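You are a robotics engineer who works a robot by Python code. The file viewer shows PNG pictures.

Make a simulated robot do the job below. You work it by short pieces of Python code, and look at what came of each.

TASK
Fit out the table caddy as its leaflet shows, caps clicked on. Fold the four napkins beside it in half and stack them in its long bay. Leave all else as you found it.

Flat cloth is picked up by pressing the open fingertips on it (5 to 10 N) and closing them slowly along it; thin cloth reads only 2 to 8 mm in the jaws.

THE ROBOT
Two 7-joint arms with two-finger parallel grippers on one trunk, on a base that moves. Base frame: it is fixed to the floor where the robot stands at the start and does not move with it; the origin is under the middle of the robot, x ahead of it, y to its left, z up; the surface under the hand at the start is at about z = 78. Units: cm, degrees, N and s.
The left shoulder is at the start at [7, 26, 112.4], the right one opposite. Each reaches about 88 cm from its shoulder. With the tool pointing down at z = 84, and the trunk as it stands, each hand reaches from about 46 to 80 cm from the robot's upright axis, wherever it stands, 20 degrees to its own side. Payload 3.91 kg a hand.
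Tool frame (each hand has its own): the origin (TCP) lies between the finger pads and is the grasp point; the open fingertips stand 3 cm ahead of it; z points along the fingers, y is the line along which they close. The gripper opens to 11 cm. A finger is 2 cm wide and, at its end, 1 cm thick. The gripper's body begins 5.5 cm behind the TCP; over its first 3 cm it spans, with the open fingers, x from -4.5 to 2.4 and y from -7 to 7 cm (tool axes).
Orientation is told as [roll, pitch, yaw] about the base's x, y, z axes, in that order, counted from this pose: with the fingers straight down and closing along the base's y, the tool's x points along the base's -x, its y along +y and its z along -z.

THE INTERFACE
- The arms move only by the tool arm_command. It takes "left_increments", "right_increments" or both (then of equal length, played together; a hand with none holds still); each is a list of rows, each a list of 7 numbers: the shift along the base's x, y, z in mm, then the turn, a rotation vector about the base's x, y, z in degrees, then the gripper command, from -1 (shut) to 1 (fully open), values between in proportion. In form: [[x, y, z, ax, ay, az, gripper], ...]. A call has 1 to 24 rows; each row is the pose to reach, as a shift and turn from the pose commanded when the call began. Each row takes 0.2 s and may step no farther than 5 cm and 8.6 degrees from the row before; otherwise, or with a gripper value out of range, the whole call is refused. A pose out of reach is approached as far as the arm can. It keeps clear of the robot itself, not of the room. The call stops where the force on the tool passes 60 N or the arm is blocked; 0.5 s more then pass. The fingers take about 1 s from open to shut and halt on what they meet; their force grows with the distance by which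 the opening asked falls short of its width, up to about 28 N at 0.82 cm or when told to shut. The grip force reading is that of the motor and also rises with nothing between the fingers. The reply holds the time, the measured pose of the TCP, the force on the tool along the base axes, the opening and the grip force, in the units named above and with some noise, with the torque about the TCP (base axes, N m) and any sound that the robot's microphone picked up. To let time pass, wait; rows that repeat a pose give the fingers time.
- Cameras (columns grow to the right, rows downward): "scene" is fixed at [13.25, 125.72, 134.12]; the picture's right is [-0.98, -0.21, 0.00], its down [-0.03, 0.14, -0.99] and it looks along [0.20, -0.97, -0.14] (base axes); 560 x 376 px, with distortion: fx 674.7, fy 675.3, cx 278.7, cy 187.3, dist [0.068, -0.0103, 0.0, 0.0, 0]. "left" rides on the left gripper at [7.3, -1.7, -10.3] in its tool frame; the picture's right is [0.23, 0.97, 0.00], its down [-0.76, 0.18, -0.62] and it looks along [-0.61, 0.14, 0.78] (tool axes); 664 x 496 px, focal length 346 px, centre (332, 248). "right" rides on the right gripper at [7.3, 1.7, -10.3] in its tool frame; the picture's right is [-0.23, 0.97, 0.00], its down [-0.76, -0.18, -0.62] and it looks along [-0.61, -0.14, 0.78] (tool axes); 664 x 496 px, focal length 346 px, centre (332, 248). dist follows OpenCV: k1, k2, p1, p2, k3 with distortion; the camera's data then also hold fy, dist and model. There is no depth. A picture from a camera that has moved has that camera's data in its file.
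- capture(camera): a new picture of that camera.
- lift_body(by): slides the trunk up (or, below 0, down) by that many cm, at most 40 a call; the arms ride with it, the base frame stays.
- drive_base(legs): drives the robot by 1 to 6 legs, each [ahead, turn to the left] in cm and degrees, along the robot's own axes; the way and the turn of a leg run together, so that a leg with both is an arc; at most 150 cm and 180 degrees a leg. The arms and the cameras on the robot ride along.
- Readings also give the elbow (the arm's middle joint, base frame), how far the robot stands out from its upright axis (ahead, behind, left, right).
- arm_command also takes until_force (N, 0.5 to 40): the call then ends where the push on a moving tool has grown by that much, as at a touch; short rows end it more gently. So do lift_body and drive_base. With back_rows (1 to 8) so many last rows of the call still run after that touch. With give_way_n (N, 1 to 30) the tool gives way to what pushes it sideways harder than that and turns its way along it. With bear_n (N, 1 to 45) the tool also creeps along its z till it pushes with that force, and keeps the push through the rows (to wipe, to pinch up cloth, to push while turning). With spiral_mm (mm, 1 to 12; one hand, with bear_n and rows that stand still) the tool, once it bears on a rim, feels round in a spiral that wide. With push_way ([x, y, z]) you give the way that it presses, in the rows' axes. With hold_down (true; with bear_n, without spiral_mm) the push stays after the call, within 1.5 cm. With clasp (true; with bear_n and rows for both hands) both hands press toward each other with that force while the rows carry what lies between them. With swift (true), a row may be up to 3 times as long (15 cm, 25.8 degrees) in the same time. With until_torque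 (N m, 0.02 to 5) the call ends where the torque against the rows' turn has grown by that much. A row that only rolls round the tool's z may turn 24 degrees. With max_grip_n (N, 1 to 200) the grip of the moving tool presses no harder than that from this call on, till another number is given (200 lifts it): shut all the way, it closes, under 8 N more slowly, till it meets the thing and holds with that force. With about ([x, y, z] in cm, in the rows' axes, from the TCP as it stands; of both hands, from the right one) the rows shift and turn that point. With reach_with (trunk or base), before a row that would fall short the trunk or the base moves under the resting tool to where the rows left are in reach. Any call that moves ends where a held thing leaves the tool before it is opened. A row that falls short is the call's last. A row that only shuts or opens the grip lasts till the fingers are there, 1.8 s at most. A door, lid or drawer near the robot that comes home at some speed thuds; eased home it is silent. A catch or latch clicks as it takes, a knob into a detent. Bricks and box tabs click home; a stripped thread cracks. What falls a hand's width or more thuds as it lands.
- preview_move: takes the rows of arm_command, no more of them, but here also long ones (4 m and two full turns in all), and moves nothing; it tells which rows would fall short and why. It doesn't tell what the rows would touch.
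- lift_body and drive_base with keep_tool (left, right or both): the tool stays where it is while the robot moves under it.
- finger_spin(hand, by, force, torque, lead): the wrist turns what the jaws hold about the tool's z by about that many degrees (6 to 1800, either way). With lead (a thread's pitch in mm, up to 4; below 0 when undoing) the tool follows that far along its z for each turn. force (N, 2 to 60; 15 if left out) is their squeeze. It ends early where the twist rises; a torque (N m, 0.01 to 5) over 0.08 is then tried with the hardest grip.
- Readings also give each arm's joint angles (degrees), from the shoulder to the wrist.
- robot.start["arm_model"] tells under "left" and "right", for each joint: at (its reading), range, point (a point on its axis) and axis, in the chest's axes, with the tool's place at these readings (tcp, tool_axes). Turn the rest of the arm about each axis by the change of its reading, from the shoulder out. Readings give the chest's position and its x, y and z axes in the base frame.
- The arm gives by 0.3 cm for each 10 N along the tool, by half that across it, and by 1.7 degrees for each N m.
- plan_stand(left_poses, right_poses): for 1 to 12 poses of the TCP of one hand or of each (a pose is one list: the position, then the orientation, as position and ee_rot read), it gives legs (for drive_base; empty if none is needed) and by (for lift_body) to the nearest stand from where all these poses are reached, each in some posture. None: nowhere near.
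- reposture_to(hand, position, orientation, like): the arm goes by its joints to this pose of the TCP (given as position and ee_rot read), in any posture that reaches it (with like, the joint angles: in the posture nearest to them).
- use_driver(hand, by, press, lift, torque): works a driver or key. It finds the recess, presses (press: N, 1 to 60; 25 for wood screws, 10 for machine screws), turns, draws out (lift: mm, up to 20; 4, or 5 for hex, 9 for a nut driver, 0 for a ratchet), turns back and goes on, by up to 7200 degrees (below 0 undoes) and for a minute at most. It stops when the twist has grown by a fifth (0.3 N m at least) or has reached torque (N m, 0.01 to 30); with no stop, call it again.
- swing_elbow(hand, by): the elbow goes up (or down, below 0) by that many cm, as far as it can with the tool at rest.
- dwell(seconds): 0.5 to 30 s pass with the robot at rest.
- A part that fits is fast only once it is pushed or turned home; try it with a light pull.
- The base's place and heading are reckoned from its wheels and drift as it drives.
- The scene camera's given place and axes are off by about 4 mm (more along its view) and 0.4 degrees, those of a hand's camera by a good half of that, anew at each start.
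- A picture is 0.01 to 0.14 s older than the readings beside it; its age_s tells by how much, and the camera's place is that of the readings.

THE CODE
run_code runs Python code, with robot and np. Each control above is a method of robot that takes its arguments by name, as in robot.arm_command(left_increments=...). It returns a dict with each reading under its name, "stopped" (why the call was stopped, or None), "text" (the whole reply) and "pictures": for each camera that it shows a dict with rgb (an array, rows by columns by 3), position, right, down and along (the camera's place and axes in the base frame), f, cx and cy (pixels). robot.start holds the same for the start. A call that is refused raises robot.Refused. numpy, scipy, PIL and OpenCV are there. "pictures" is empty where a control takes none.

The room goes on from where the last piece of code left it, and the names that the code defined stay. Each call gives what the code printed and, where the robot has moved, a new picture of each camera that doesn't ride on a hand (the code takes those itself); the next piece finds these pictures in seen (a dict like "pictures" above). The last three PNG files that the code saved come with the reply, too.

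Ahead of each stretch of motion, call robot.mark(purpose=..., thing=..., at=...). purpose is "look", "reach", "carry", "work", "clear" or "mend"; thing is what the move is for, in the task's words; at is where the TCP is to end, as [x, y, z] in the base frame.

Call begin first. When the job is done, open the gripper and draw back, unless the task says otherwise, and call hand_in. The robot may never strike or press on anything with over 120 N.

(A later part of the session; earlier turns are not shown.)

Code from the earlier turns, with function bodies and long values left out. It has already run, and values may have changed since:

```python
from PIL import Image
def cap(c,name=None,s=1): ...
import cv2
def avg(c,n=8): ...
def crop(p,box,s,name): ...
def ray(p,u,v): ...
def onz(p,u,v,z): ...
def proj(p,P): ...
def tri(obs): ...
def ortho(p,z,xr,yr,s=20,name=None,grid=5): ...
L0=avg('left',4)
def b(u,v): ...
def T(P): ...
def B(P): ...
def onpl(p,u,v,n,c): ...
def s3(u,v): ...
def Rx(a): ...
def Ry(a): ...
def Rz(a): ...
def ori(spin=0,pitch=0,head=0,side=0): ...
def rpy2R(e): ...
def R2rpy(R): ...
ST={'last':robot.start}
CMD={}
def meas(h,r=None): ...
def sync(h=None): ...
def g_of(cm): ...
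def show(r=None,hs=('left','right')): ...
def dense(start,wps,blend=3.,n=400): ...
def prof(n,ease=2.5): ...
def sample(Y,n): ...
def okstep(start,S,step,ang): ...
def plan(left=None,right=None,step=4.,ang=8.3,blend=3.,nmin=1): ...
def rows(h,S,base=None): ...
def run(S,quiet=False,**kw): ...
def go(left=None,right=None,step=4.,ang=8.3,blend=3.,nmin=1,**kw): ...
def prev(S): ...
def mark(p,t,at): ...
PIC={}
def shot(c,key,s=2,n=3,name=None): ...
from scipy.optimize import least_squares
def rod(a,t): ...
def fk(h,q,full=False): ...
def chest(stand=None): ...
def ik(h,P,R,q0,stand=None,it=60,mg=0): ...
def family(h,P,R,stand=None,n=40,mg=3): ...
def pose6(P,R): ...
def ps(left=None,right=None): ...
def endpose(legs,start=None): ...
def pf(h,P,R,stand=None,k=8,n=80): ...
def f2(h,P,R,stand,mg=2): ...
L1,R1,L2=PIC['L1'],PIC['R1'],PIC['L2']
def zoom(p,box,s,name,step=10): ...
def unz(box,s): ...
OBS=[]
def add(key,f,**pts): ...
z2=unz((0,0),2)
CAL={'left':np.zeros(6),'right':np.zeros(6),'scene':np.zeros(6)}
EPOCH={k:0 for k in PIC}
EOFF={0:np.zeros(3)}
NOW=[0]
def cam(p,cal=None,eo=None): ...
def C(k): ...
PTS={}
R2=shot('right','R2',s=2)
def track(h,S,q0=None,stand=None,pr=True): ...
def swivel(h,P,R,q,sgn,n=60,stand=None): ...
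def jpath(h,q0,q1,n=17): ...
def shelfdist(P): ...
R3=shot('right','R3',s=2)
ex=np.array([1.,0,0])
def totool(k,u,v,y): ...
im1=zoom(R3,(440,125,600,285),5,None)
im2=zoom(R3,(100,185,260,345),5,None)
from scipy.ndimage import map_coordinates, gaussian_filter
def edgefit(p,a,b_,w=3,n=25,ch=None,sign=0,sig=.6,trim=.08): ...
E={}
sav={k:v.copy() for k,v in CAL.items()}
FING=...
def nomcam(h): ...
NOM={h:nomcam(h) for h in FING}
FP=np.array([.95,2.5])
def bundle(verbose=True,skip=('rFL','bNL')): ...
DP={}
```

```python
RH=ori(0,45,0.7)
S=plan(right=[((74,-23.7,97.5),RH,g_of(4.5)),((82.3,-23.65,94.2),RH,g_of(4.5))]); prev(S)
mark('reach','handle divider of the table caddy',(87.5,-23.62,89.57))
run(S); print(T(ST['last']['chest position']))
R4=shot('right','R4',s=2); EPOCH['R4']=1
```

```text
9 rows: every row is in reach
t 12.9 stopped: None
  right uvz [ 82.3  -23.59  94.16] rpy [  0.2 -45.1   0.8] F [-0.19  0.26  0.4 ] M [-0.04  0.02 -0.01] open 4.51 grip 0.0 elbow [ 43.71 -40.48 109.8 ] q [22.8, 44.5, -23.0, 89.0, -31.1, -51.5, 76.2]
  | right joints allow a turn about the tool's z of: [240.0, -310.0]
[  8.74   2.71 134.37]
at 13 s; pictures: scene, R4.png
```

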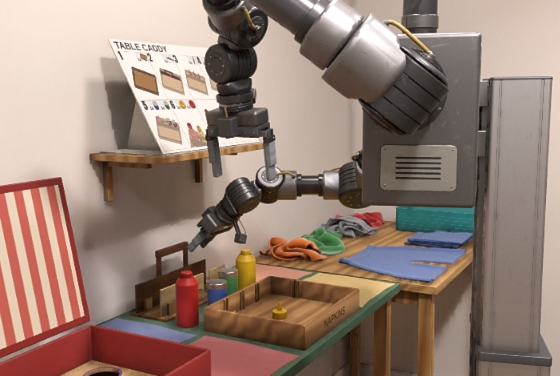

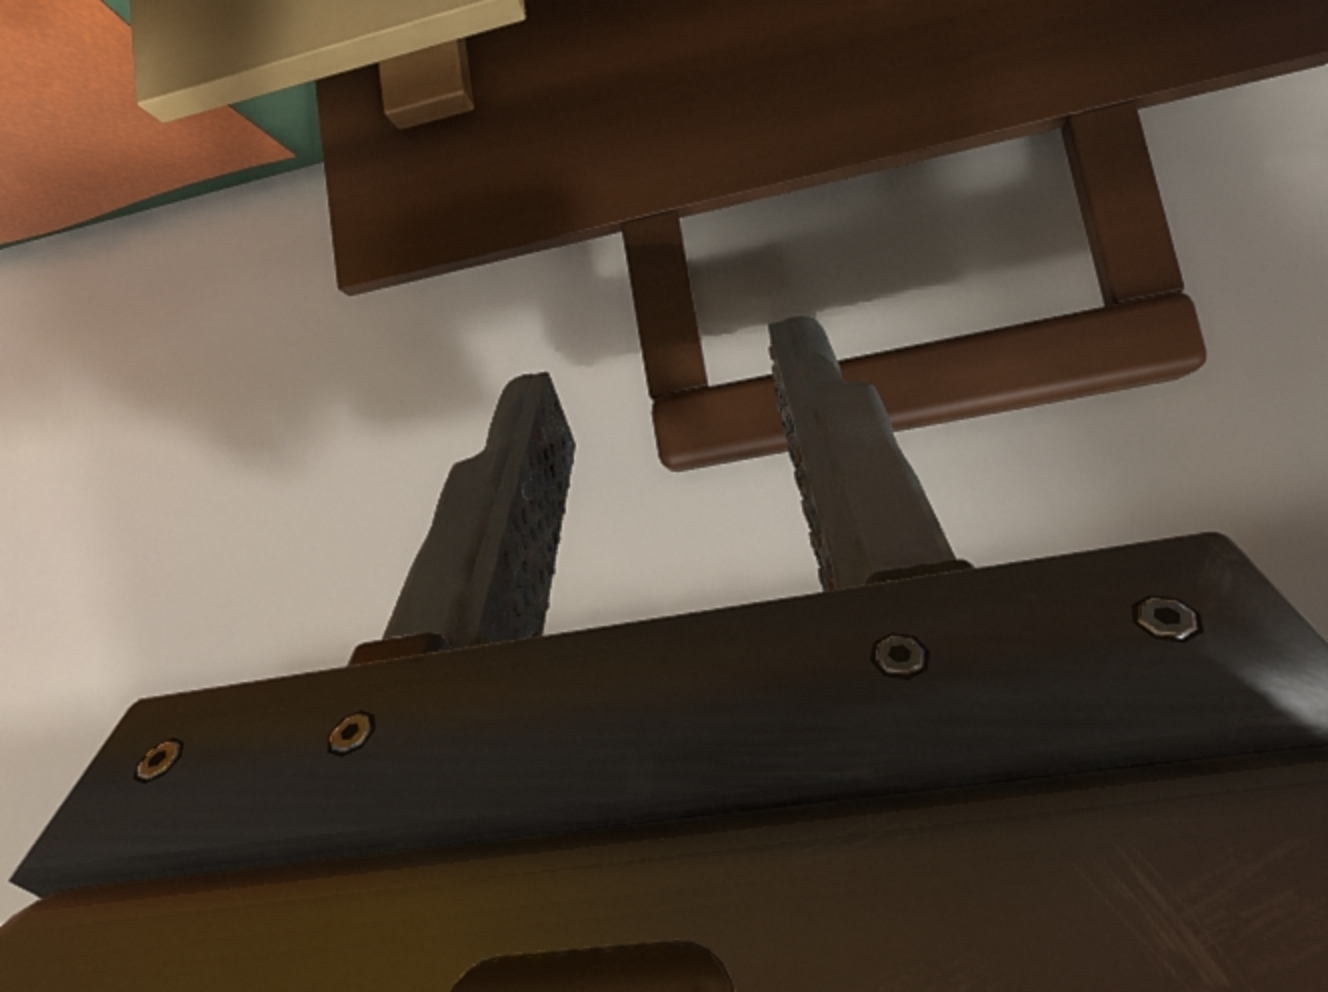

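```python
add('R4',z2,DR=(344,291.5),d3r=(151,112.5),d3l=(523,10))
bundle(verbose=['DR','DL','d3r','d3l','postR','postL','ribLn','ribLf','ribRn','ribRf'])
c4=C('R4')
def draw(k,segs,s=2,box=None,name='a.png',col=(0,255,0),c=None):
    p=PIC[k]; c=c or C(k); box=box or (0,0,p['rgb'].shape[1],p['rgb'].shape[0]); im=zoom(p,box,s,None,step=20)
    for a,b_ in segs:
        pts=np.linspace(np.array(a,float),np.array(b_,float),8)
        if ((pts-c['position'])@c['along']).min()<1: continue
        uv=(proj(c,pts)-box[:2]+.5)*s-.5; cv2.polylines(im,[np.round(uv*16).astype(np.int32)],False,col,1,cv2.LINE_AA,4)
    if name: Image.fromarray(im).save(name)
    return im
def boxsegs(c,R,h):
    c=np.array(c,float); out=[]
    for i in range(3):
        j,k=(i+1)%3,(i+2)%3
        for a in(-1,1):
            for b_ in(-1,1):
                o=c+R[:,j]*h[j]*a+R[:,k]*h[k]*b_; out.append((o-R[:,i]*h[i],o+R[:,i]*h[i]))
    return out
zt=PTS['DR'][2]
for n,uv in dict(DRf=(338,288),DRb=(350,295),pRr=(622,226),pRl=(679,211),pLr=(1070,116),pLl=(1137,99),pLrb=(1062,128),far_b=(1327,64)).items(): print(n,onz(c4,*z2(*uv),zt))
for n,uv in dict(f=(140,103),b=(162,122)).items(): print(n,onz(c4,*z2(*uv),PTS['d3r'][2]))
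print('pegtop',onpl(c4,*z2(430,108),ex,87.2))
Dc=(PTS['DR']+PTS['DL'])/2; RD=Rz(.7)
sg=boxsegs(Dc-[0,0,3.9],RD,(.25,15.1,3.9))+boxsegs(Dc+RD@[0,-5.8,2.5],RD,(.25,.7,2.5))+boxsegs(Dc+RD@[0,5.8,2.5],RD,(.25,.7,2.5))+boxsegs(Dc+[0,0,5.9],RD,(.6,6.5,.9))
draw('R4',sg,3,(140,0,664,260));
```

```text
rms 0.23 CAL {'left': array([ 0.17,  0.19, -0.12,  0.19, -0.14, -0.14]), 'right': array([-0.08,  0.13, -0.02, -0.15,  0.04, -0.03]), 'scene': array([-0.22, -0.3 , -0.64,  0.28,  0.02,  0.4 ])} EOFF {0: array([-0.22,  0.03,  0.07]), 1: array([0., 0., 0.])} finger [0.95 2.49]
outliers []
DL [87.61 -2.65 86.71]; DR [ 87.98 -32.89  86.61]; d3l [ 80.58 -24.62  86.28]; d3r [ 80.74 -32.14  86.1 ]; postL [ 87.82 -11.85  86.65]; postR [ 88.03 -23.54  86.66]; ribLf [58.55 -3.53 84.07]; ribLn [57.3  -3.61 84.16]; ribRf [ 58.96 -33.23  84.15]; ribRn [ 57.62 -33.31  84.31]
DRf [ 87.63 -32.82  86.61]
DRb [ 88.18 -32.8   86.61]
pRr [ 87.9  -24.38  86.61]
pRl [ 87.81 -22.75  86.61]
pLr [ 87.68 -12.6   86.61]
pLl [ 87.62 -11.03  86.61]
pLrb [ 88.17 -12.59  86.61]
far_b [88.08 -6.36 86.61]
f [ 80.44 -32.04  86.1 ]
b [ 80.98 -32.1   86.1 ]
pegtop [ 87.2  -29.16  82.2 ]
at 13 s; pictures: a.png
```

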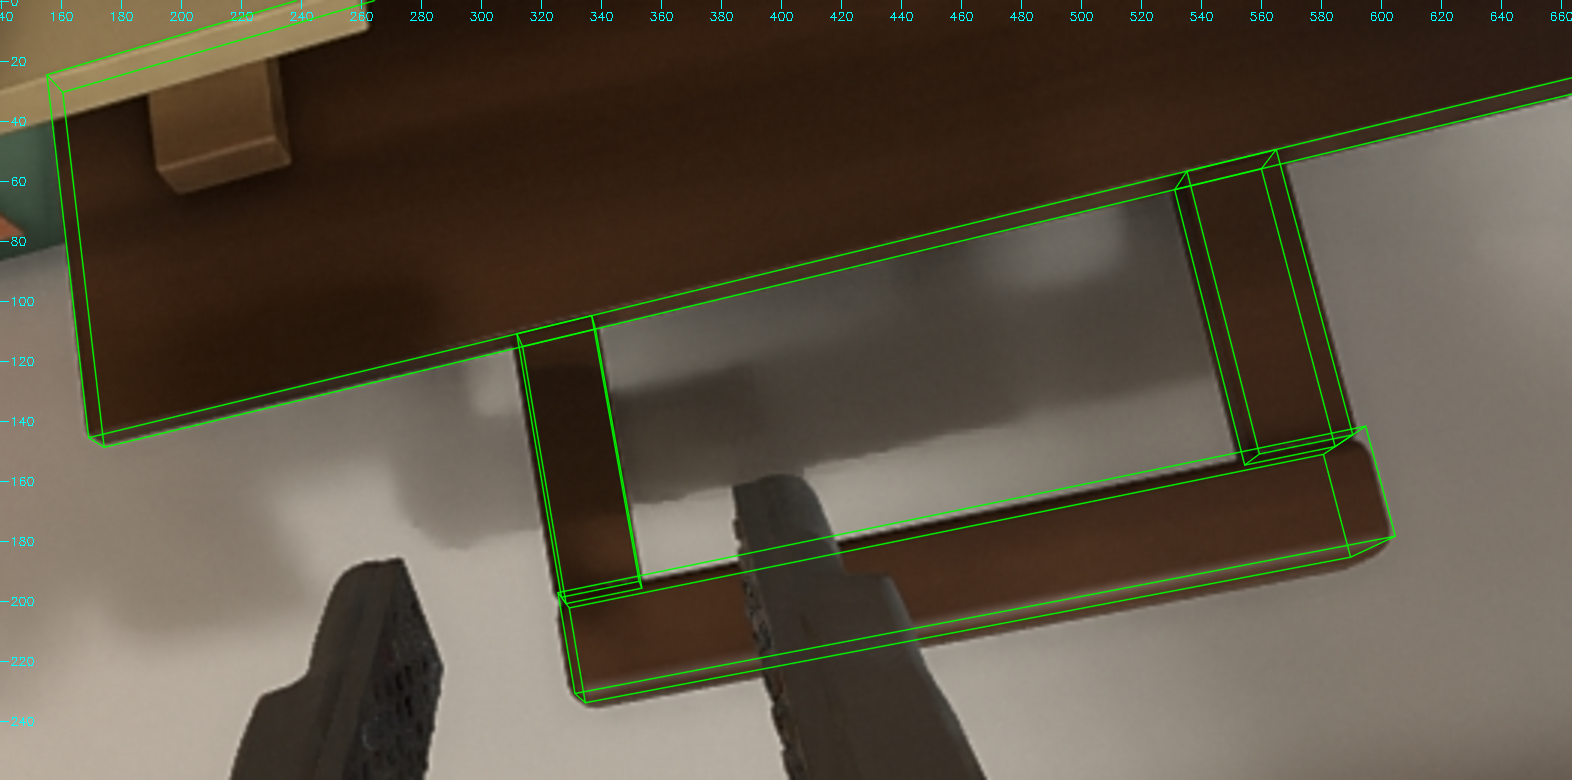

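```python
G=np.array([87.45,-23.56,89.55])
mark('reach','handle divider of the table caddy',G)
go(right=[(G,RH,g_of(4.0))],step=2.0)
def grip(h,g,n=1,**kw):
    hs=[h] if isinstance(h,str) else h
    return run({k:[(CMD[k][0],CMD[k][1],g)]*n for k in hs},**kw)
grip('right',-1,max_grip_n=200)
R5=shot('right','R5',s=2); EPOCH['R5']=1
```

```text
t 14.3 stopped: None
  right uvz [ 87.45 -23.55  89.54] rpy [  0.2 -45.1   0.8] F [-0.07 -0.13  0.3 ] M [0.   0.02 0.04] open 4.22 grip 0.0 elbow [ 46.69 -36.3  109.4 ] q [30.0, 38.9, -29.0, 69.6, -21.3, -41.6, 65.2]
  | right joints allow a turn about the tool's z of: [320.0, -310.0]
t 15.3 stopped: None
  right uvz [ 87.47 -23.55  89.53] rpy [  0.2 -45.1   0.8] F [-0.1  -0.03  1.2 ] M [-0.04  0.05  0.01] open 1.55 grip 27.6 elbow [ 46.69 -36.3  109.4 ] q [30.0, 38.8, -29.1, 69.4, -21.2, -41.6, 65.2]
  | right joints allow a turn about the tool's z of: [320.0, -310.0]
at 15 s; pictures: scene, R5.png
```

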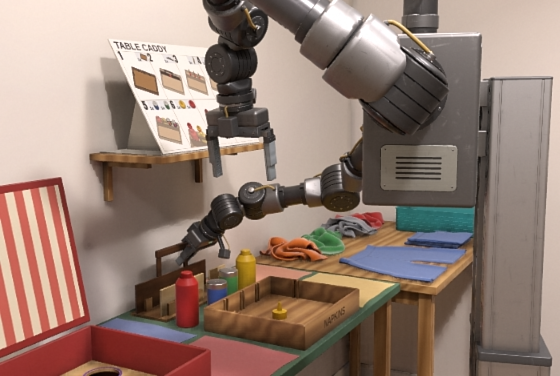

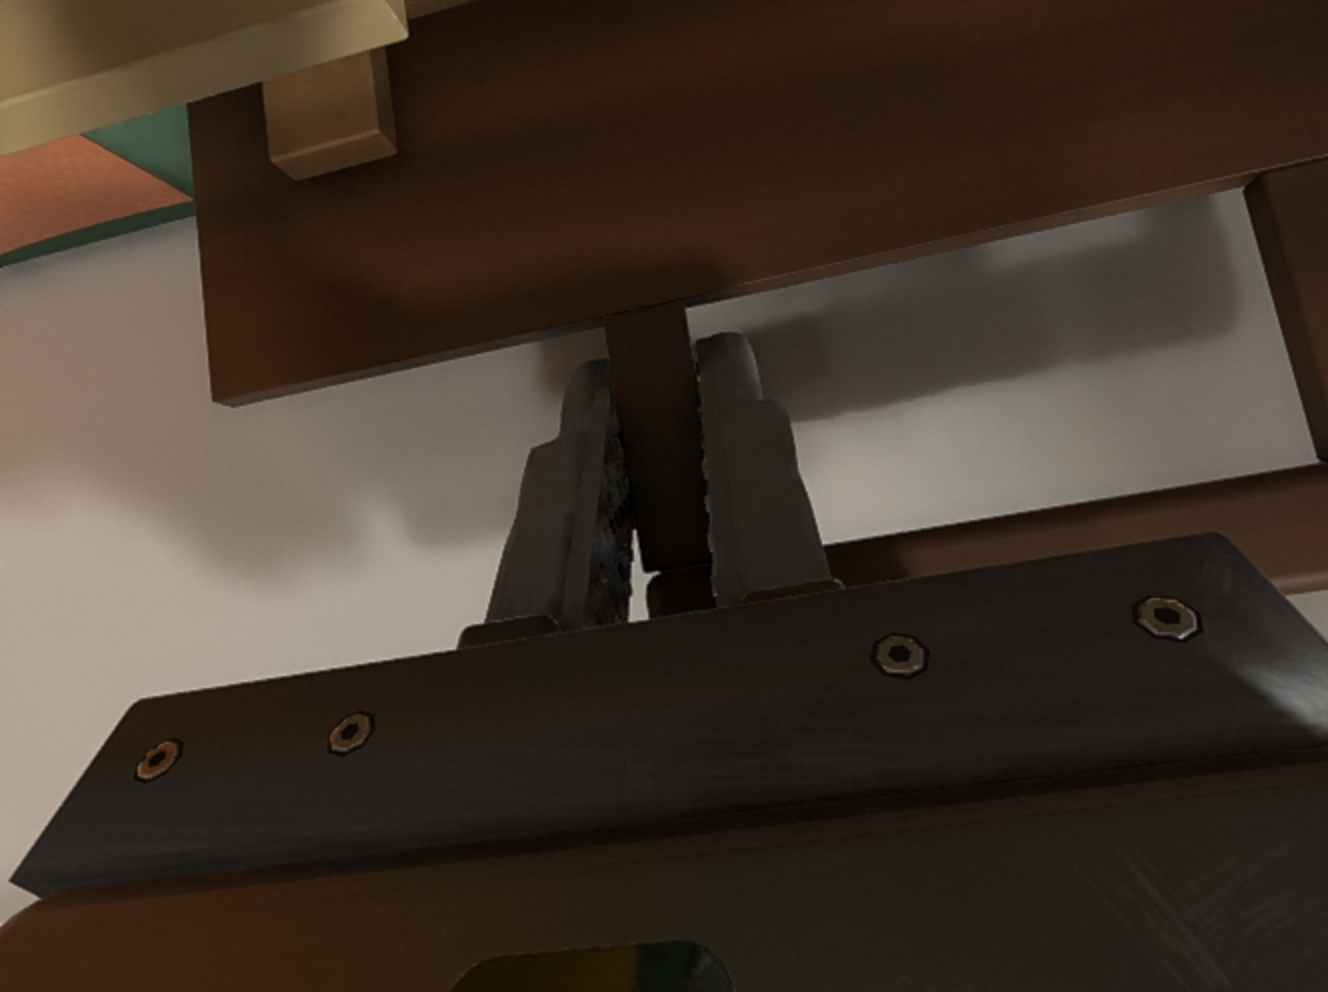

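```python
TG=np.array([57.78,-24.21,89.55])
mark('carry','handle divider of the table caddy',TG)
F0=T(ST['last']['right_wrist_force'])
r=go(right=[(G+[0,0,4.3],RH)],step=1.2,until_force=6)
shot('right','R6',s=2); EPOCH['R6']=1
S=plan(right=[((82,-23.7,98.5),ori(0,50,.7)),((75.5,-23.9,103.9),ori(0,52,.7)),((66,-24.1,103.9),ori(0,47,.7)),((57.78,-24.21,96.8),RH)],blend=2,step=3.2)
prev(S); o=track('right',S)
print('wrist-shelf',min(shelfdist(x[2][5]) for x in o),'j5-shelf',min(shelfdist(x[2][4]) for x in o))
for P,R,g in S['right']: print((P+R@RH.T@np.array([.42,0,-10.65])).round(1),end=' ')
```

```text
t 18.1 stopped: None
  right uvz [ 87.48 -23.55  93.84] rpy [ -0.  -45.1   0.9] F [-0.07 -0.13 -1.  ] M [-0.07  0.02  0.03] open 1.55 grip 28.1 elbow [ 47.18 -37.51 110.7 ] q [31.2, 41.2, -26.3, 75.7, -28.9, -46.5, 70.3]
  | right joints allow a turn about the tool's z of: [330.0, -310.0]
14 rows: every row is in reach
   [ 86.7 -23.6  94.5] q [ 30.  42. -26.  79. -29. -48.  72.] err 0.02 elb [ 47. -38. 111.] j5 [ 68. -29. 110.]
   [ 82.8 -23.7  97.8] q [ 23.  47. -23.  94. -30. -53.  77.] err 0.00 elb [ 44. -42. 111.] j5 [ 64. -30. 112.]
   [ 75.9 -23.9 103.4] q [ 16.  52. -14. 114. -46. -61.  95.] err 0.01 elb [ 41. -45. 112.] j5 [ 59. -31. 118.]
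   [ 70.1 -24.  103.9] q [ 15.  54. -12. 124. -70. -63. 121.] err 0.00 elb [ 41. -46. 113.] j5 [ 56. -30. 121.]
   [ 62.4 -24.1 100.8] q [  8.  58. -16. 135. -76. -68. 136.] err 0.02 elb [ 38. -48. 114.] j5 [ 50. -29. 120.]
   [ 57.8 -24.2  96.8] q [-17.  28.  17. 136. -57. -69.  83.] err 0.01 elb [ 22. -40. 102.] j5 [ 42. -32. 112.]
wrist-shelf 9.023714042464784 j5-shelf 9.238536995850511
[ 87.3 -23.6  83.8] [ 85.9 -23.6  85.2] [ 84.  -23.7  87.2] [ 82.  -23.7  89.2] [ 79.8 -23.8  91.1] [ 77.6 -23.9  92.8] [ 74.6 -23.9  93.3] [ 71.3 -24.   93.3] [ 68.1 -24.1  93.2] [ 65.4 -24.1  92.1] [ 63.  -24.1  90.1] [ 60.7 -24.2  88.2] [ 59.  -24.2  86.8] [ 58.2 -24.2  86.2]
at 18 s; pictures: scene, R6.png
```

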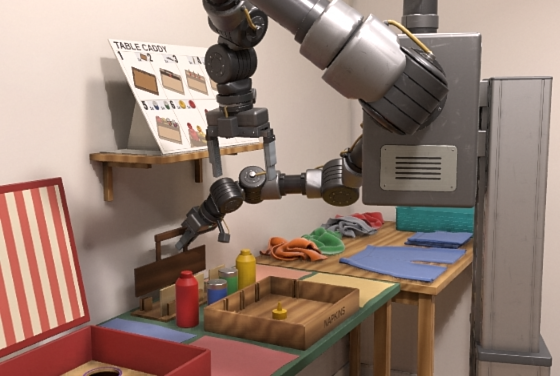

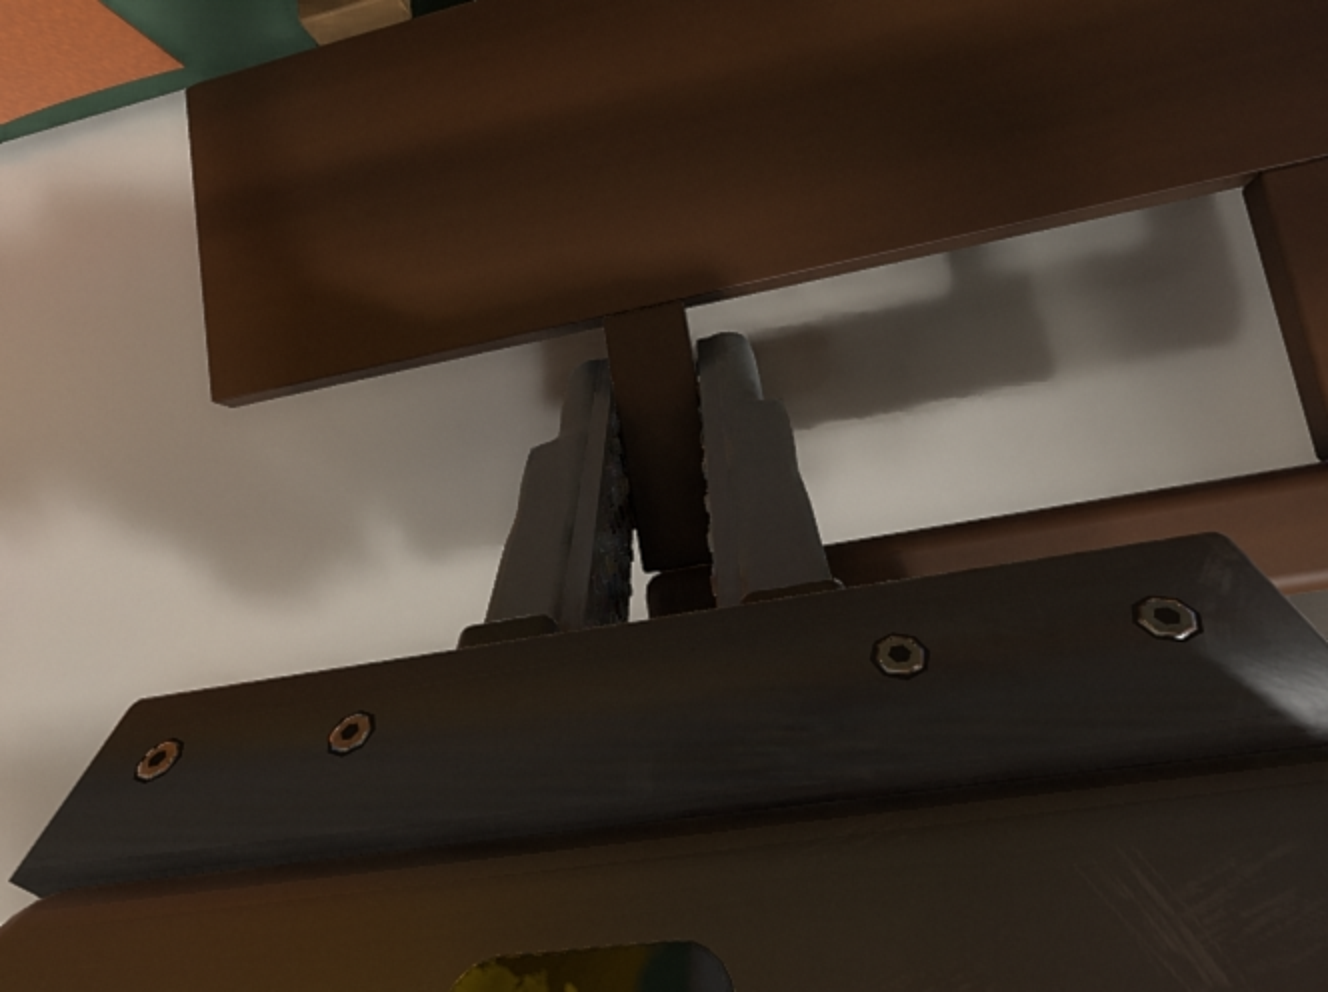

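```python
r=run(S); print(T(r['chest position']))
R7=shot('right','R7',s=2); EPOCH['R7']=1
S3=shot('scene','S3',s=0,n=10); zoom(S3,(195,215,345,335),9,'b.png'); zC=unz((195,215),9)
```

```text
t 22.4 stopped: None
  right uvz [ 57.79 -24.14  96.81] rpy [  0.2 -45.    0.7] F [-0.29 -0.09 -0.9 ] M [-0.08  0.01  0.03] open 1.55 grip 27.6 elbow [ 24.32 -47.5  108.2 ] q [-21.7, 44.8, -0.8, 135.7, -22.7, -69.9, 74.1]
  | right joints allow a turn about the tool's z of: [110.0, -260.0]
[  8.72   2.7  134.31]
at 22 s; pictures: scene, R7.png, b.png
```

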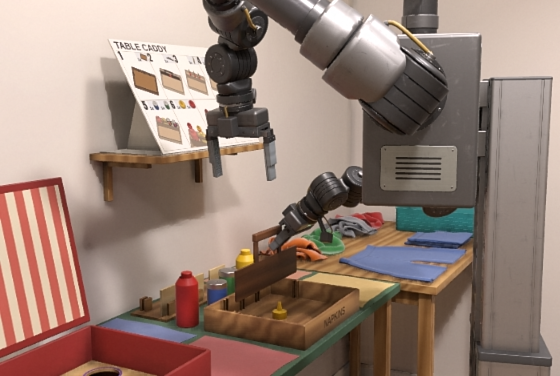

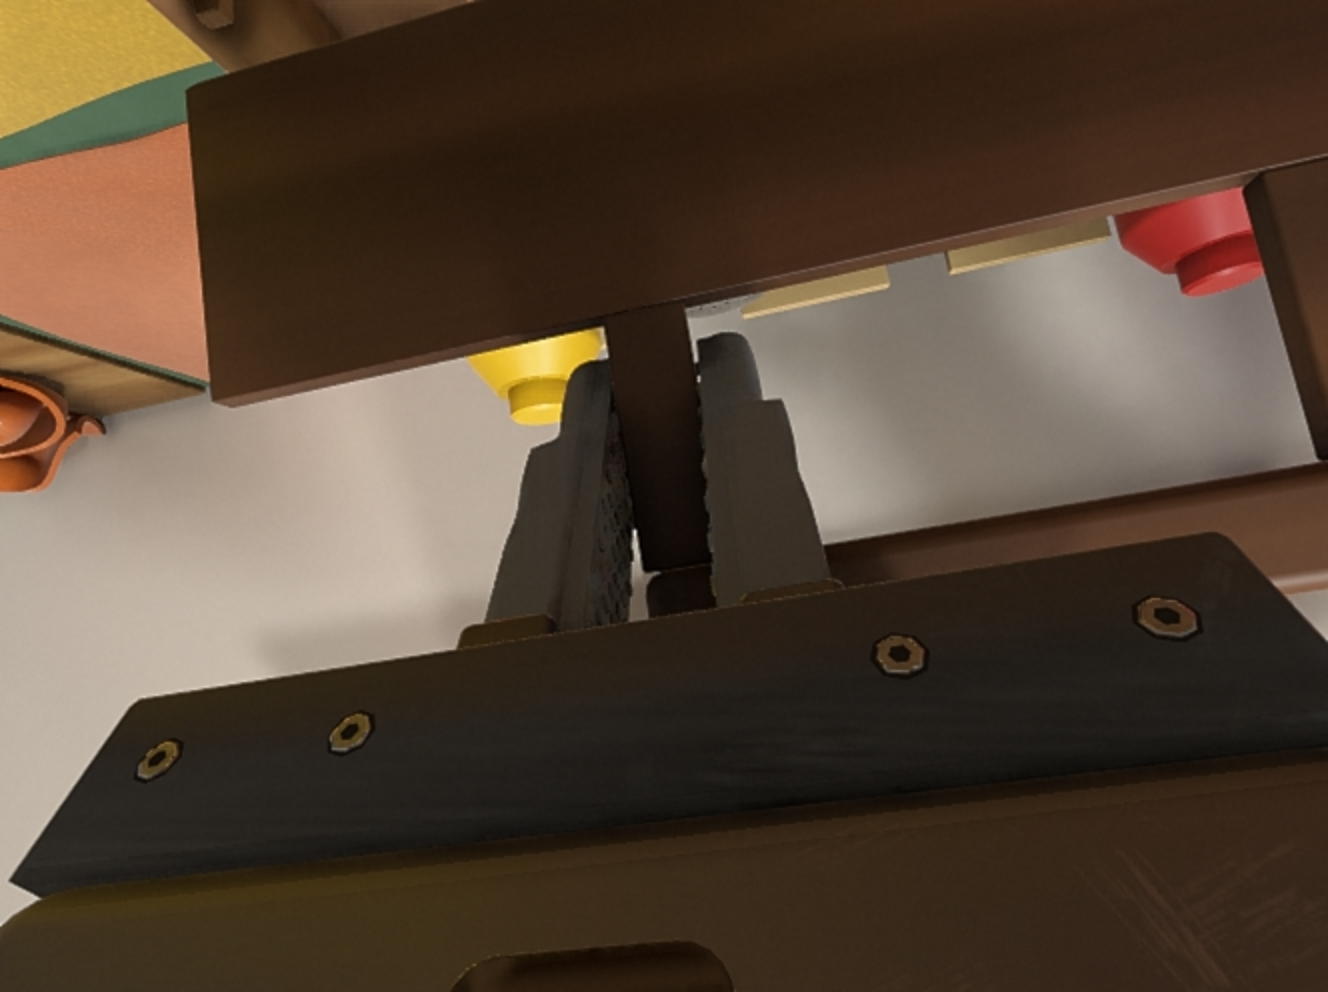

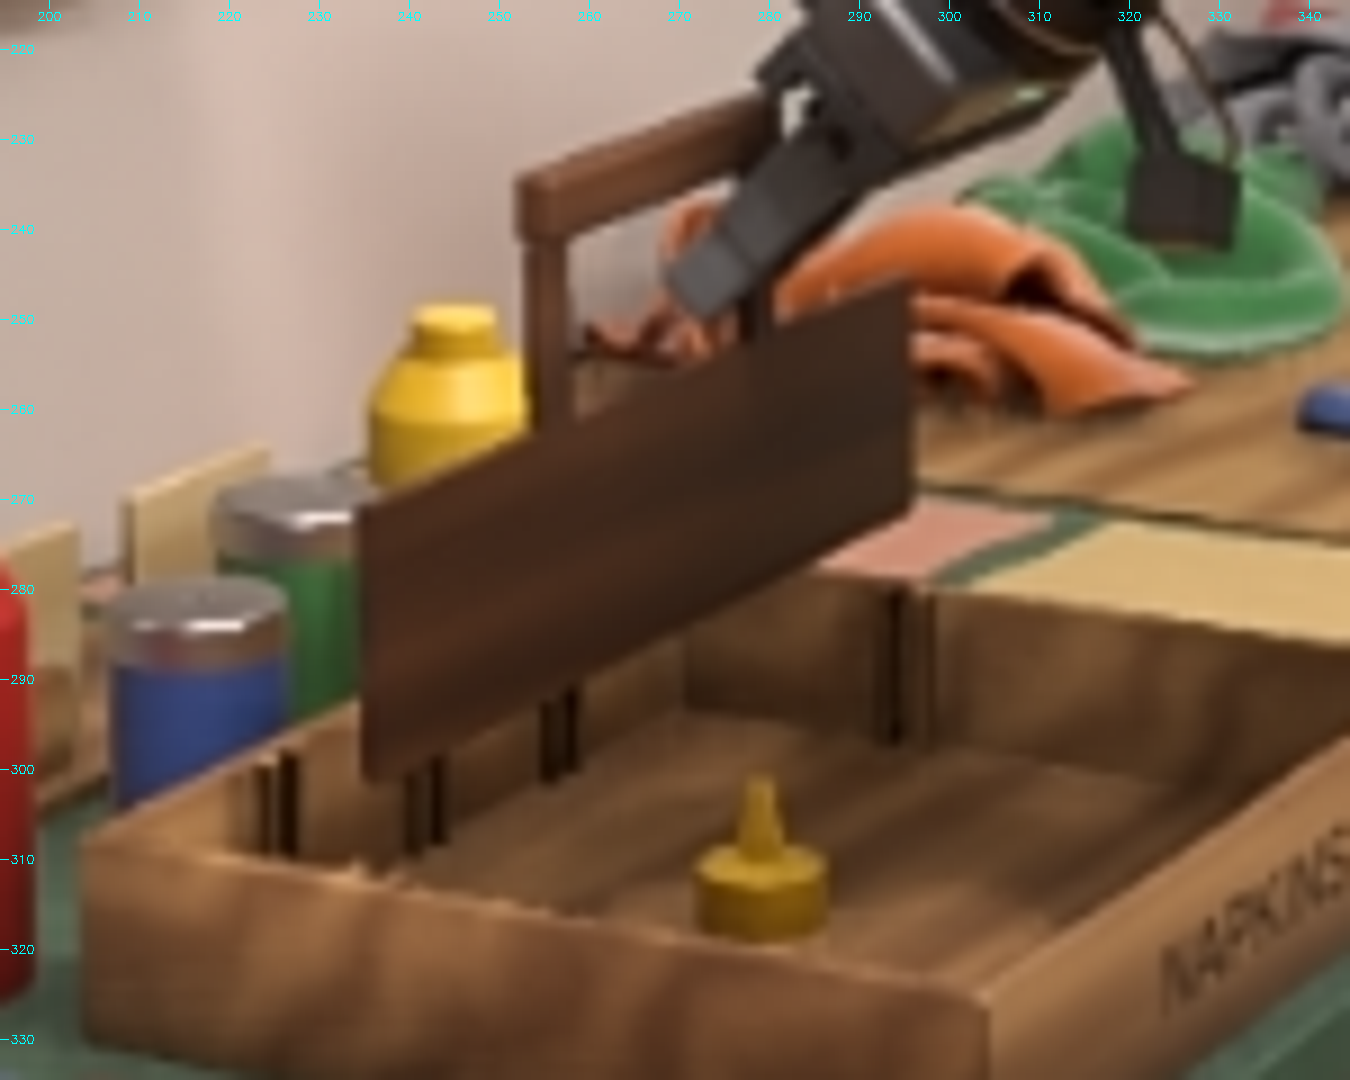

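```python
c7=C('R7'); P7,Rr7=R7['pose']; P5,Rr5=R5['pose']
def carry(X): return P7+Rr7@Rr5.T@(np.array(X)-P5)
DRn,DLn=carry(PTS['DR']),carry(PTS['DL']); print('plate ends',DRn,DLn)
print('top corners seen',onz(c7,*z2(212,400),DRn[2]),onz(c7,*z2(233,407),DRn[2]),'bottom',onpl(c7,*z2(187,90),ex,DRn[0]-.275))
zoom(R7,(70,0,170,70),12,'a.png'); zA=unz((70,0),12)
print('ribRf pred',proj(c7,PTS['ribRf']))
Dc=(DRn+DLn)/2
sg=boxsegs(Dc-[0,0,3.8],RD,(.275,15.1,3.8))
for n in('ribLn','ribLf','ribRn','ribRf'): sg+=boxsegs(PTS[n]-[0,0,2.5],RD,(.25,.3,2.5))
draw('S3',sg,9,(215,235,315,325),'b.png'); draw('R7',sg,12,(70,0,170,70),'c.png');
```

```text
plate ends [ 58.29 -33.48  93.89] [57.97 -3.25 93.99]
top corners seen [ 57.9  -33.34  93.89] [ 58.52 -33.37  93.89] bottom [ 58.01 -33.37  86.7 ]
ribRf pred [107.66   8.94]
at 22 s; pictures: a.png, b.png, c.png
```

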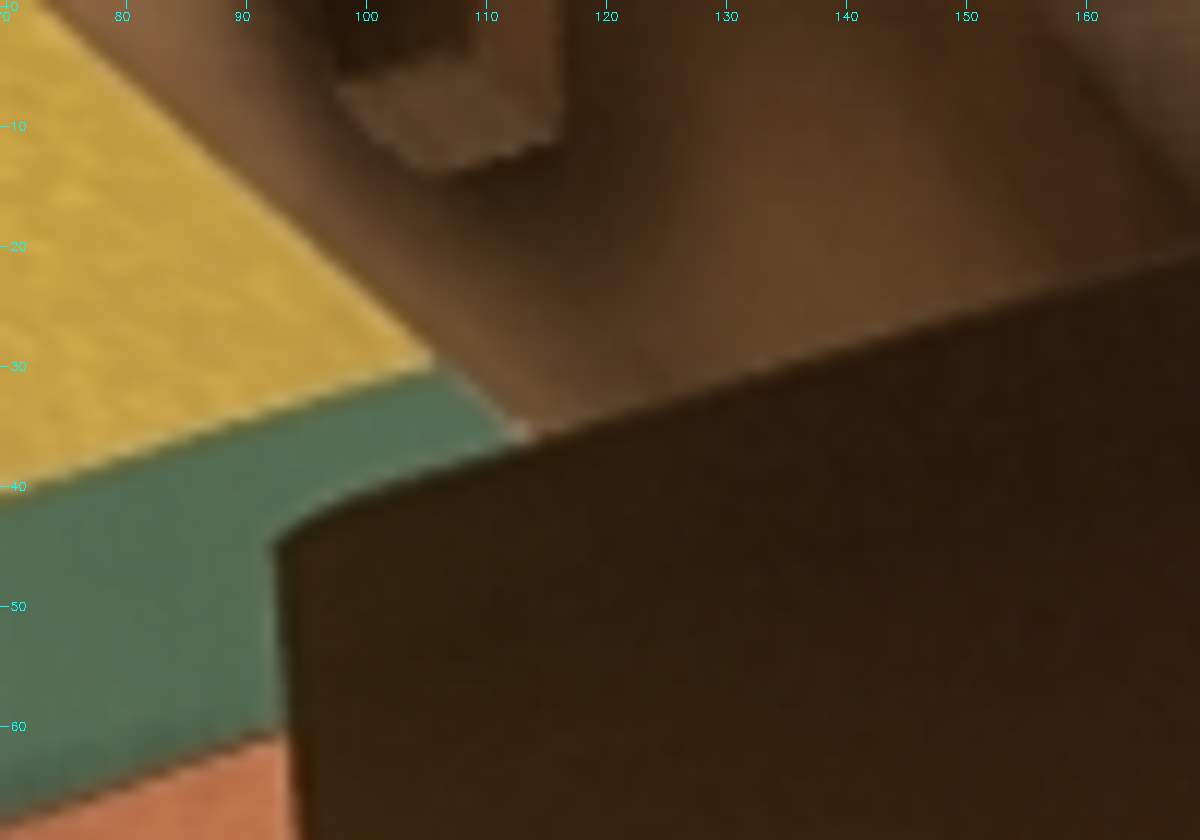

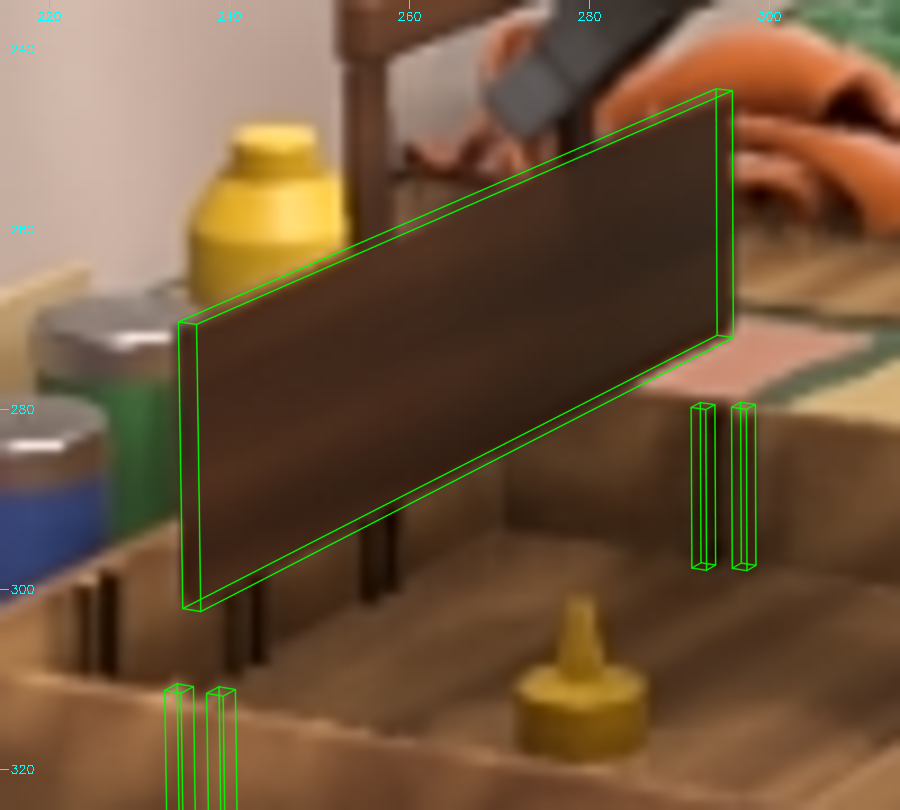

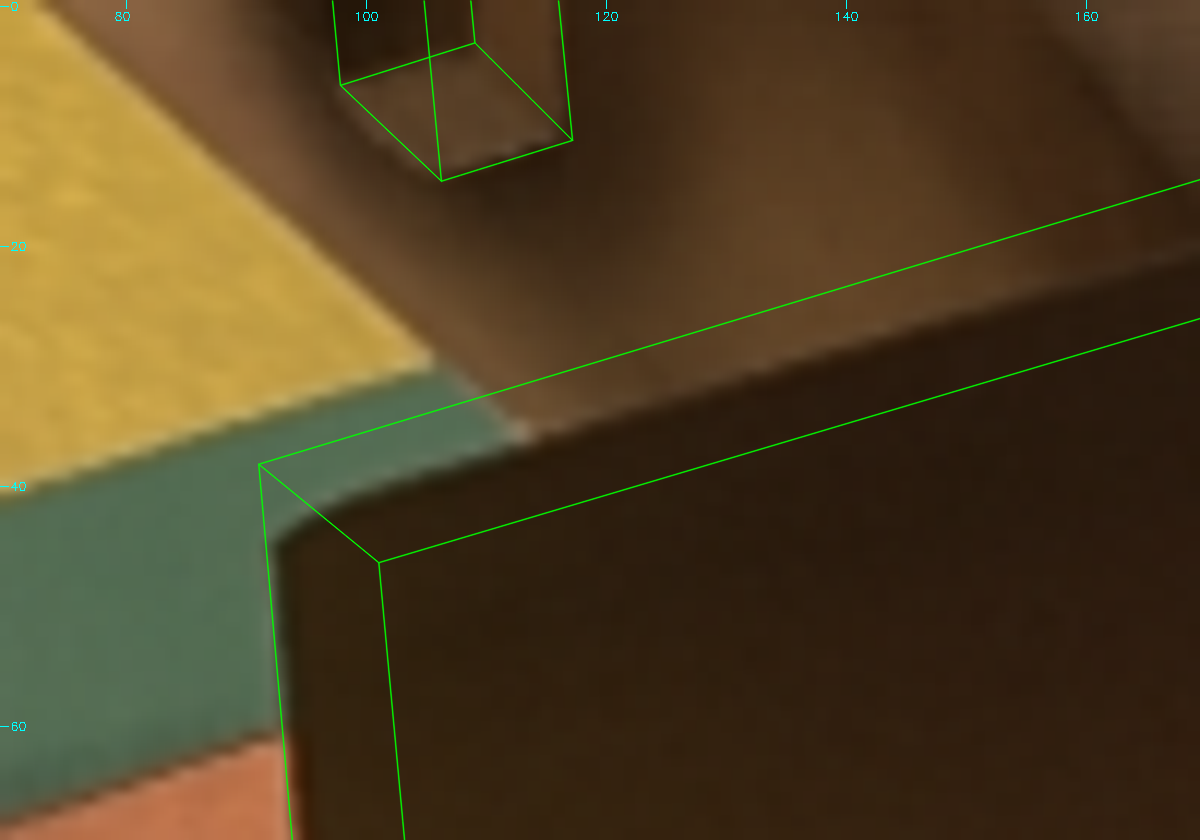

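```python
r=go(right=[((57.8,-24.22,88.9),RH)],step=1.0,until_force=5)
R8=shot('right','R8',s=2); EPOCH['R8']=1
S4=shot('scene','S4',s=0,n=6); zoom(S4,(195,235,345,335),9,'b.png');
```

```text
t 24.3 stopped: stopped in row 5 (right hand): the force on the tool changed by as much as was asked; the commanded pose now lies on the row's line, as far along as the tool got
  right uvz [ 57.9  -24.14  94.28] rpy [  0.2 -45.    0.7] F [ 0.05 -0.51 -0.9 ] M [-0.07 -0.02  0.  ] open 1.55 grip 28.3 elbow [ 19.08 -41.49 103.3 ] q [-23.9, 30.1, 5.6, 131.9, -14.6, -66.3, 50.7]
  | right joints allow a turn about the tool's z of: [120.0, -220.0]
  | stopped in row 5 (right hand): the force on the tool changed by as much as was asked; the commanded pose now lies on the row's line, as far along as the tool got
at 24 s; pictures: scene, R8.png, b.png
```

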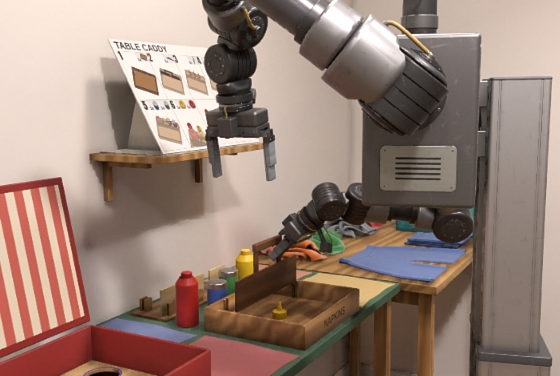

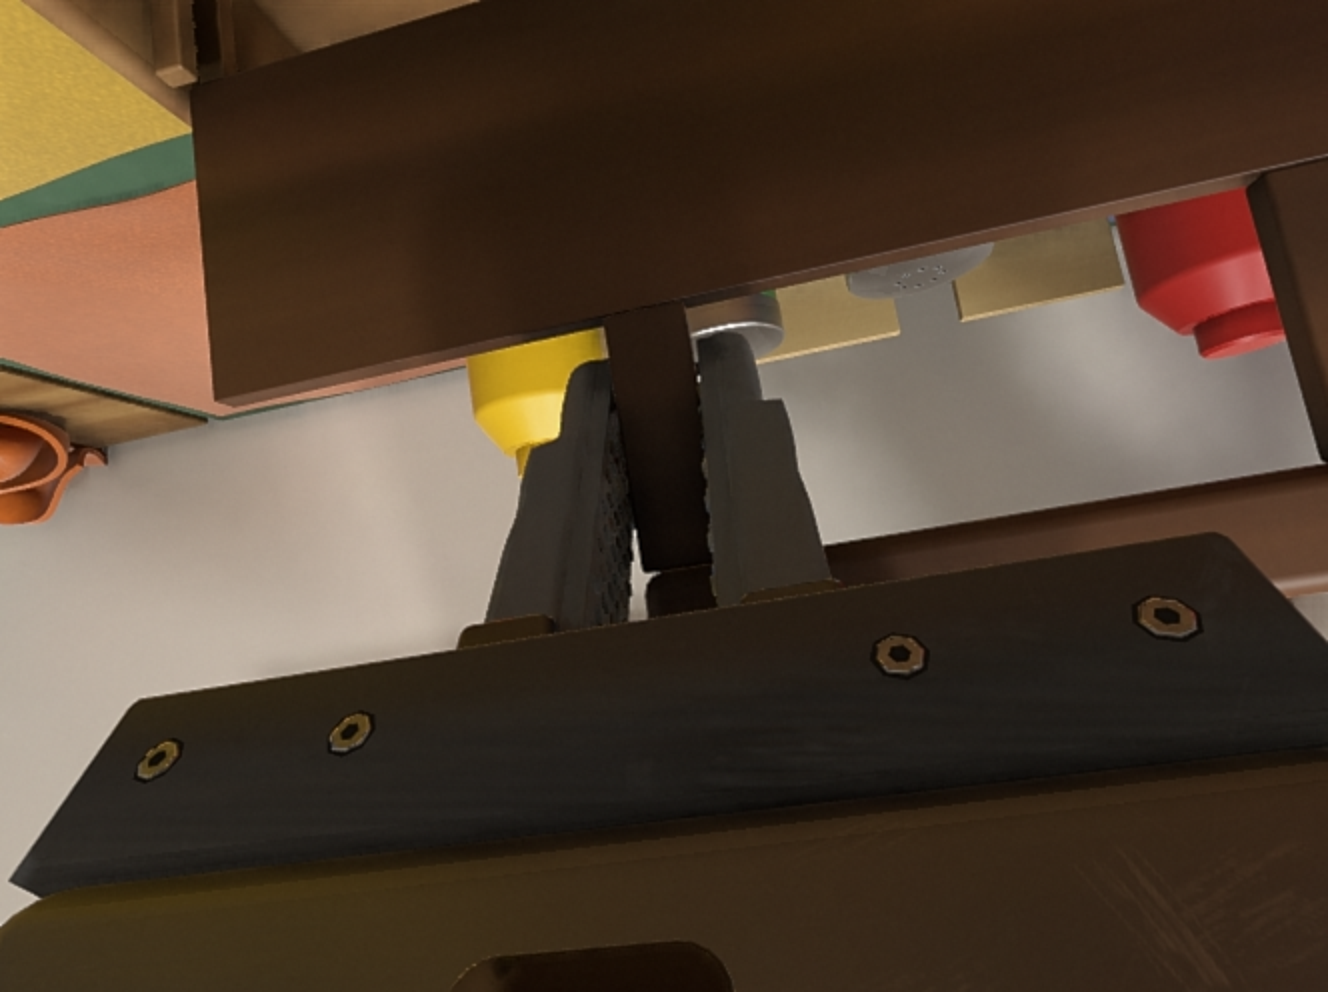

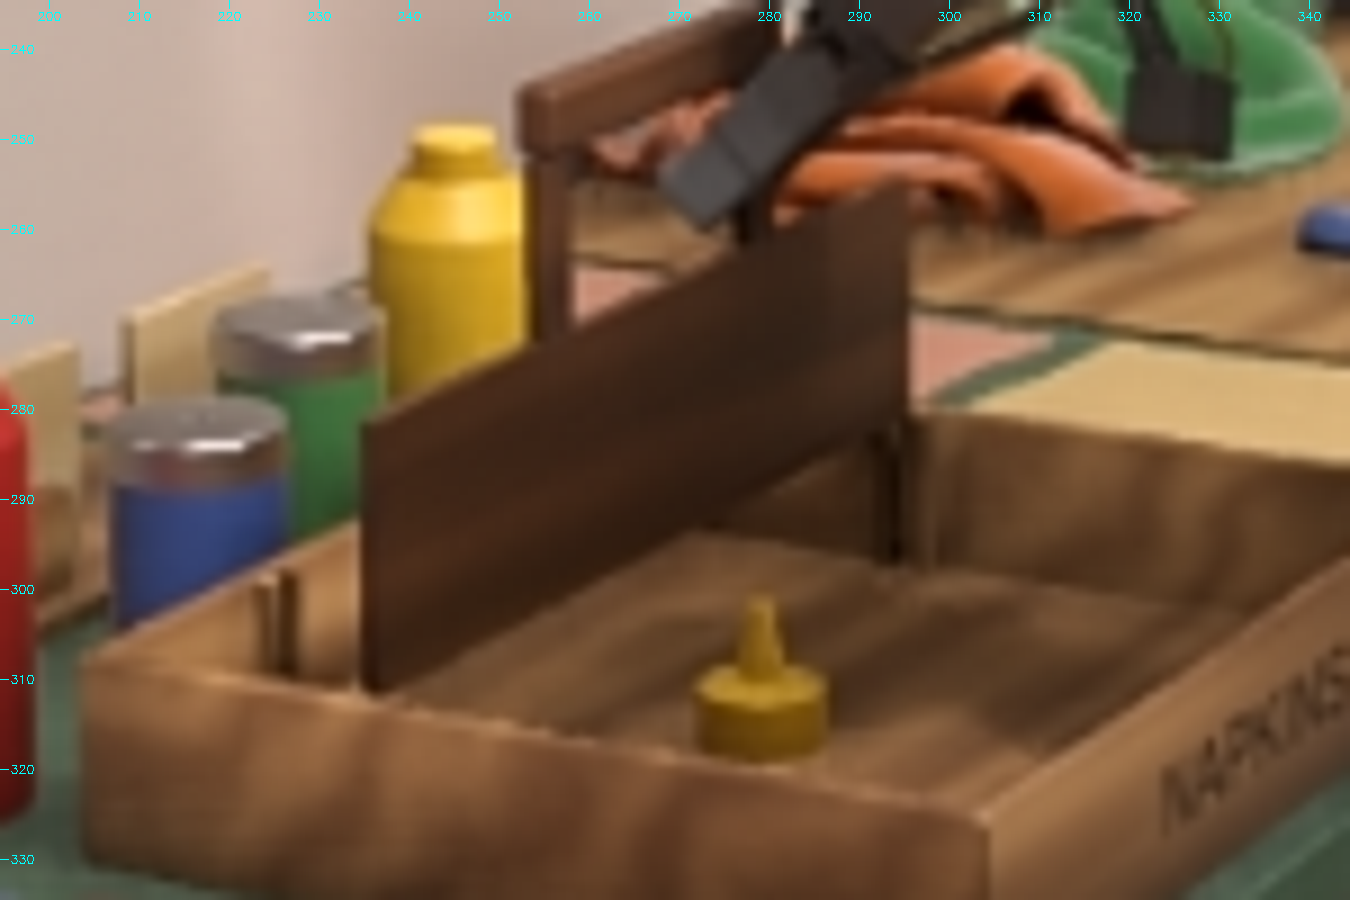

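```python
im=dict(R8); im['rgb']=np.clip((R8['rgb']/255.)**.6*300,0,255).astype(np.uint8)
zoom(im,(60,0,160,70),12,'a.png'); zA=unz((60,0),12)
c8=C('R8'); print(c8['position'])
for k in ('R5','R6','R7','R8'):
    p=PIC[k]; print(k,edgefit(p,(97,110),(105,195),w=4), edgefit(p,(170,20),(230,2),w=4) if k!='R5' else '')
```

```text
[ 45.41 -22.7   96.58]
R5 (array([ 97.84, 109.92]), array([105.03, 195.  ]), 0.13248744497847031) 
R6 (array([ 97.65, 109.94]), array([104.83, 195.02]), 0.14500079575378544) (array([169.88,  19.61]), array([229.83,   1.42]), 0.07869965256431134)
R7 (array([ 97.71, 109.93]), array([104.82, 195.02]), 0.14320184786087597) (array([170.03,  20.11]), array([230.03,   2.11]), 0.06791333386433504)
R8 (array([ 99.2 , 109.79]), array([106.11, 194.9 ]), 0.12841758805972406) (array([170.15,  20.49]), array([230.19,   2.63]), 0.06988341940469296)
at 24 s; pictures: a.png
```

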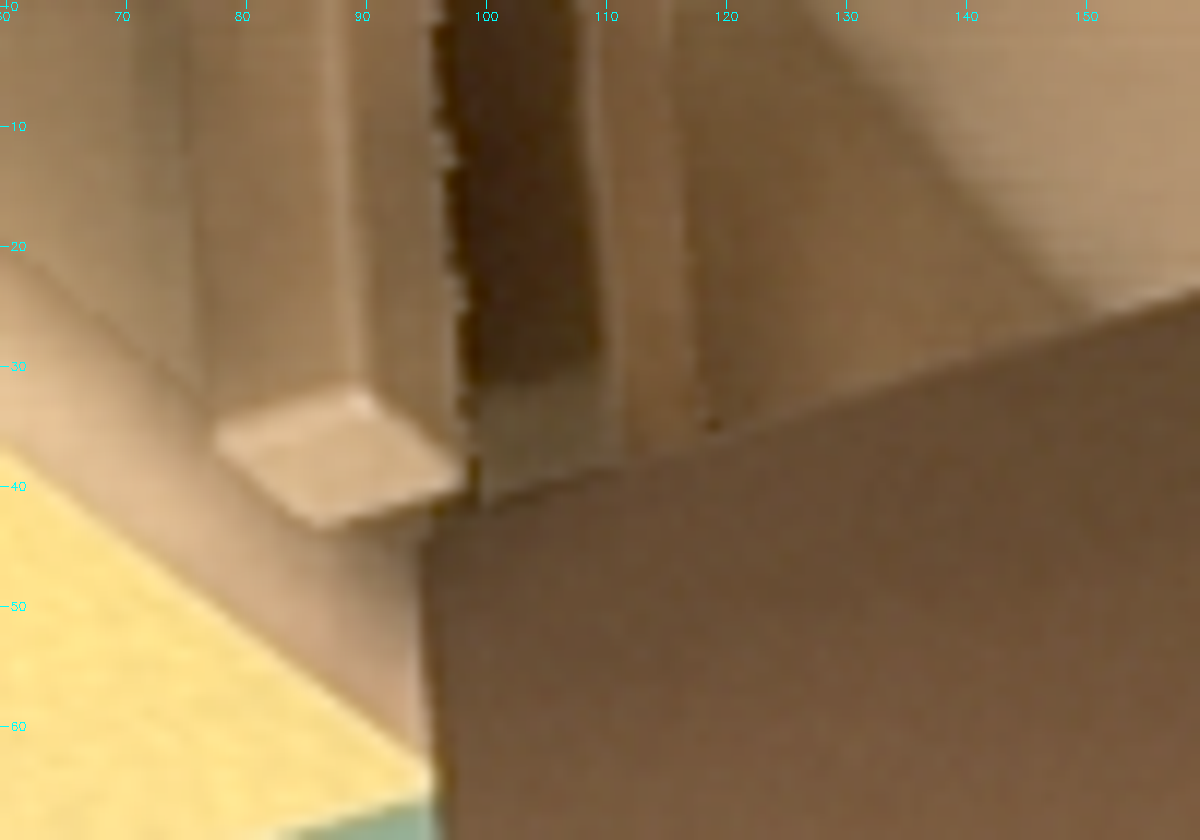

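```python
CMD['right']=(np.array([57.8,-24.21,94.28]),RH)
r=go(right=[((57.7,-24.21,94.1),RH),((57.72,-24.21,88.9),RH)],step=0.8,blend=.2,until_force=6)
R9=shot('right','R9',s=2); EPOCH['R9']=1
S4=shot('scene','S4',s=0,n=6); zoom(S4,(195,235,345,335),9,'b.png');
```

```text
t 25.4 stopped: stopped in row 3 (right hand): the force on the tool changed by as much as was asked; the commanded pose now lies on the row's line, as far along as the tool got
  right uvz [ 57.83 -24.18  94.18] rpy [  0.4 -45.1   0.5] F [ 0.17 -1.2  -0.2 ] M [-0.05 -0.01 -0.04] open 1.55 grip 27.9 elbow [ 18.77 -41.17 103.1 ] q [-24.1, 29.4, 5.8, 131.8, -14.0, -66.0, 49.6]
  | right joints allow a turn about the tool's z of: [120.0, -220.0]
  | stopped in row 3 (right hand): the force on the tool changed by as much as was asked; the commanded pose now lies on the row's line, as far along as the tool got
at 25 s; pictures: scene, R9.png, b.png
```

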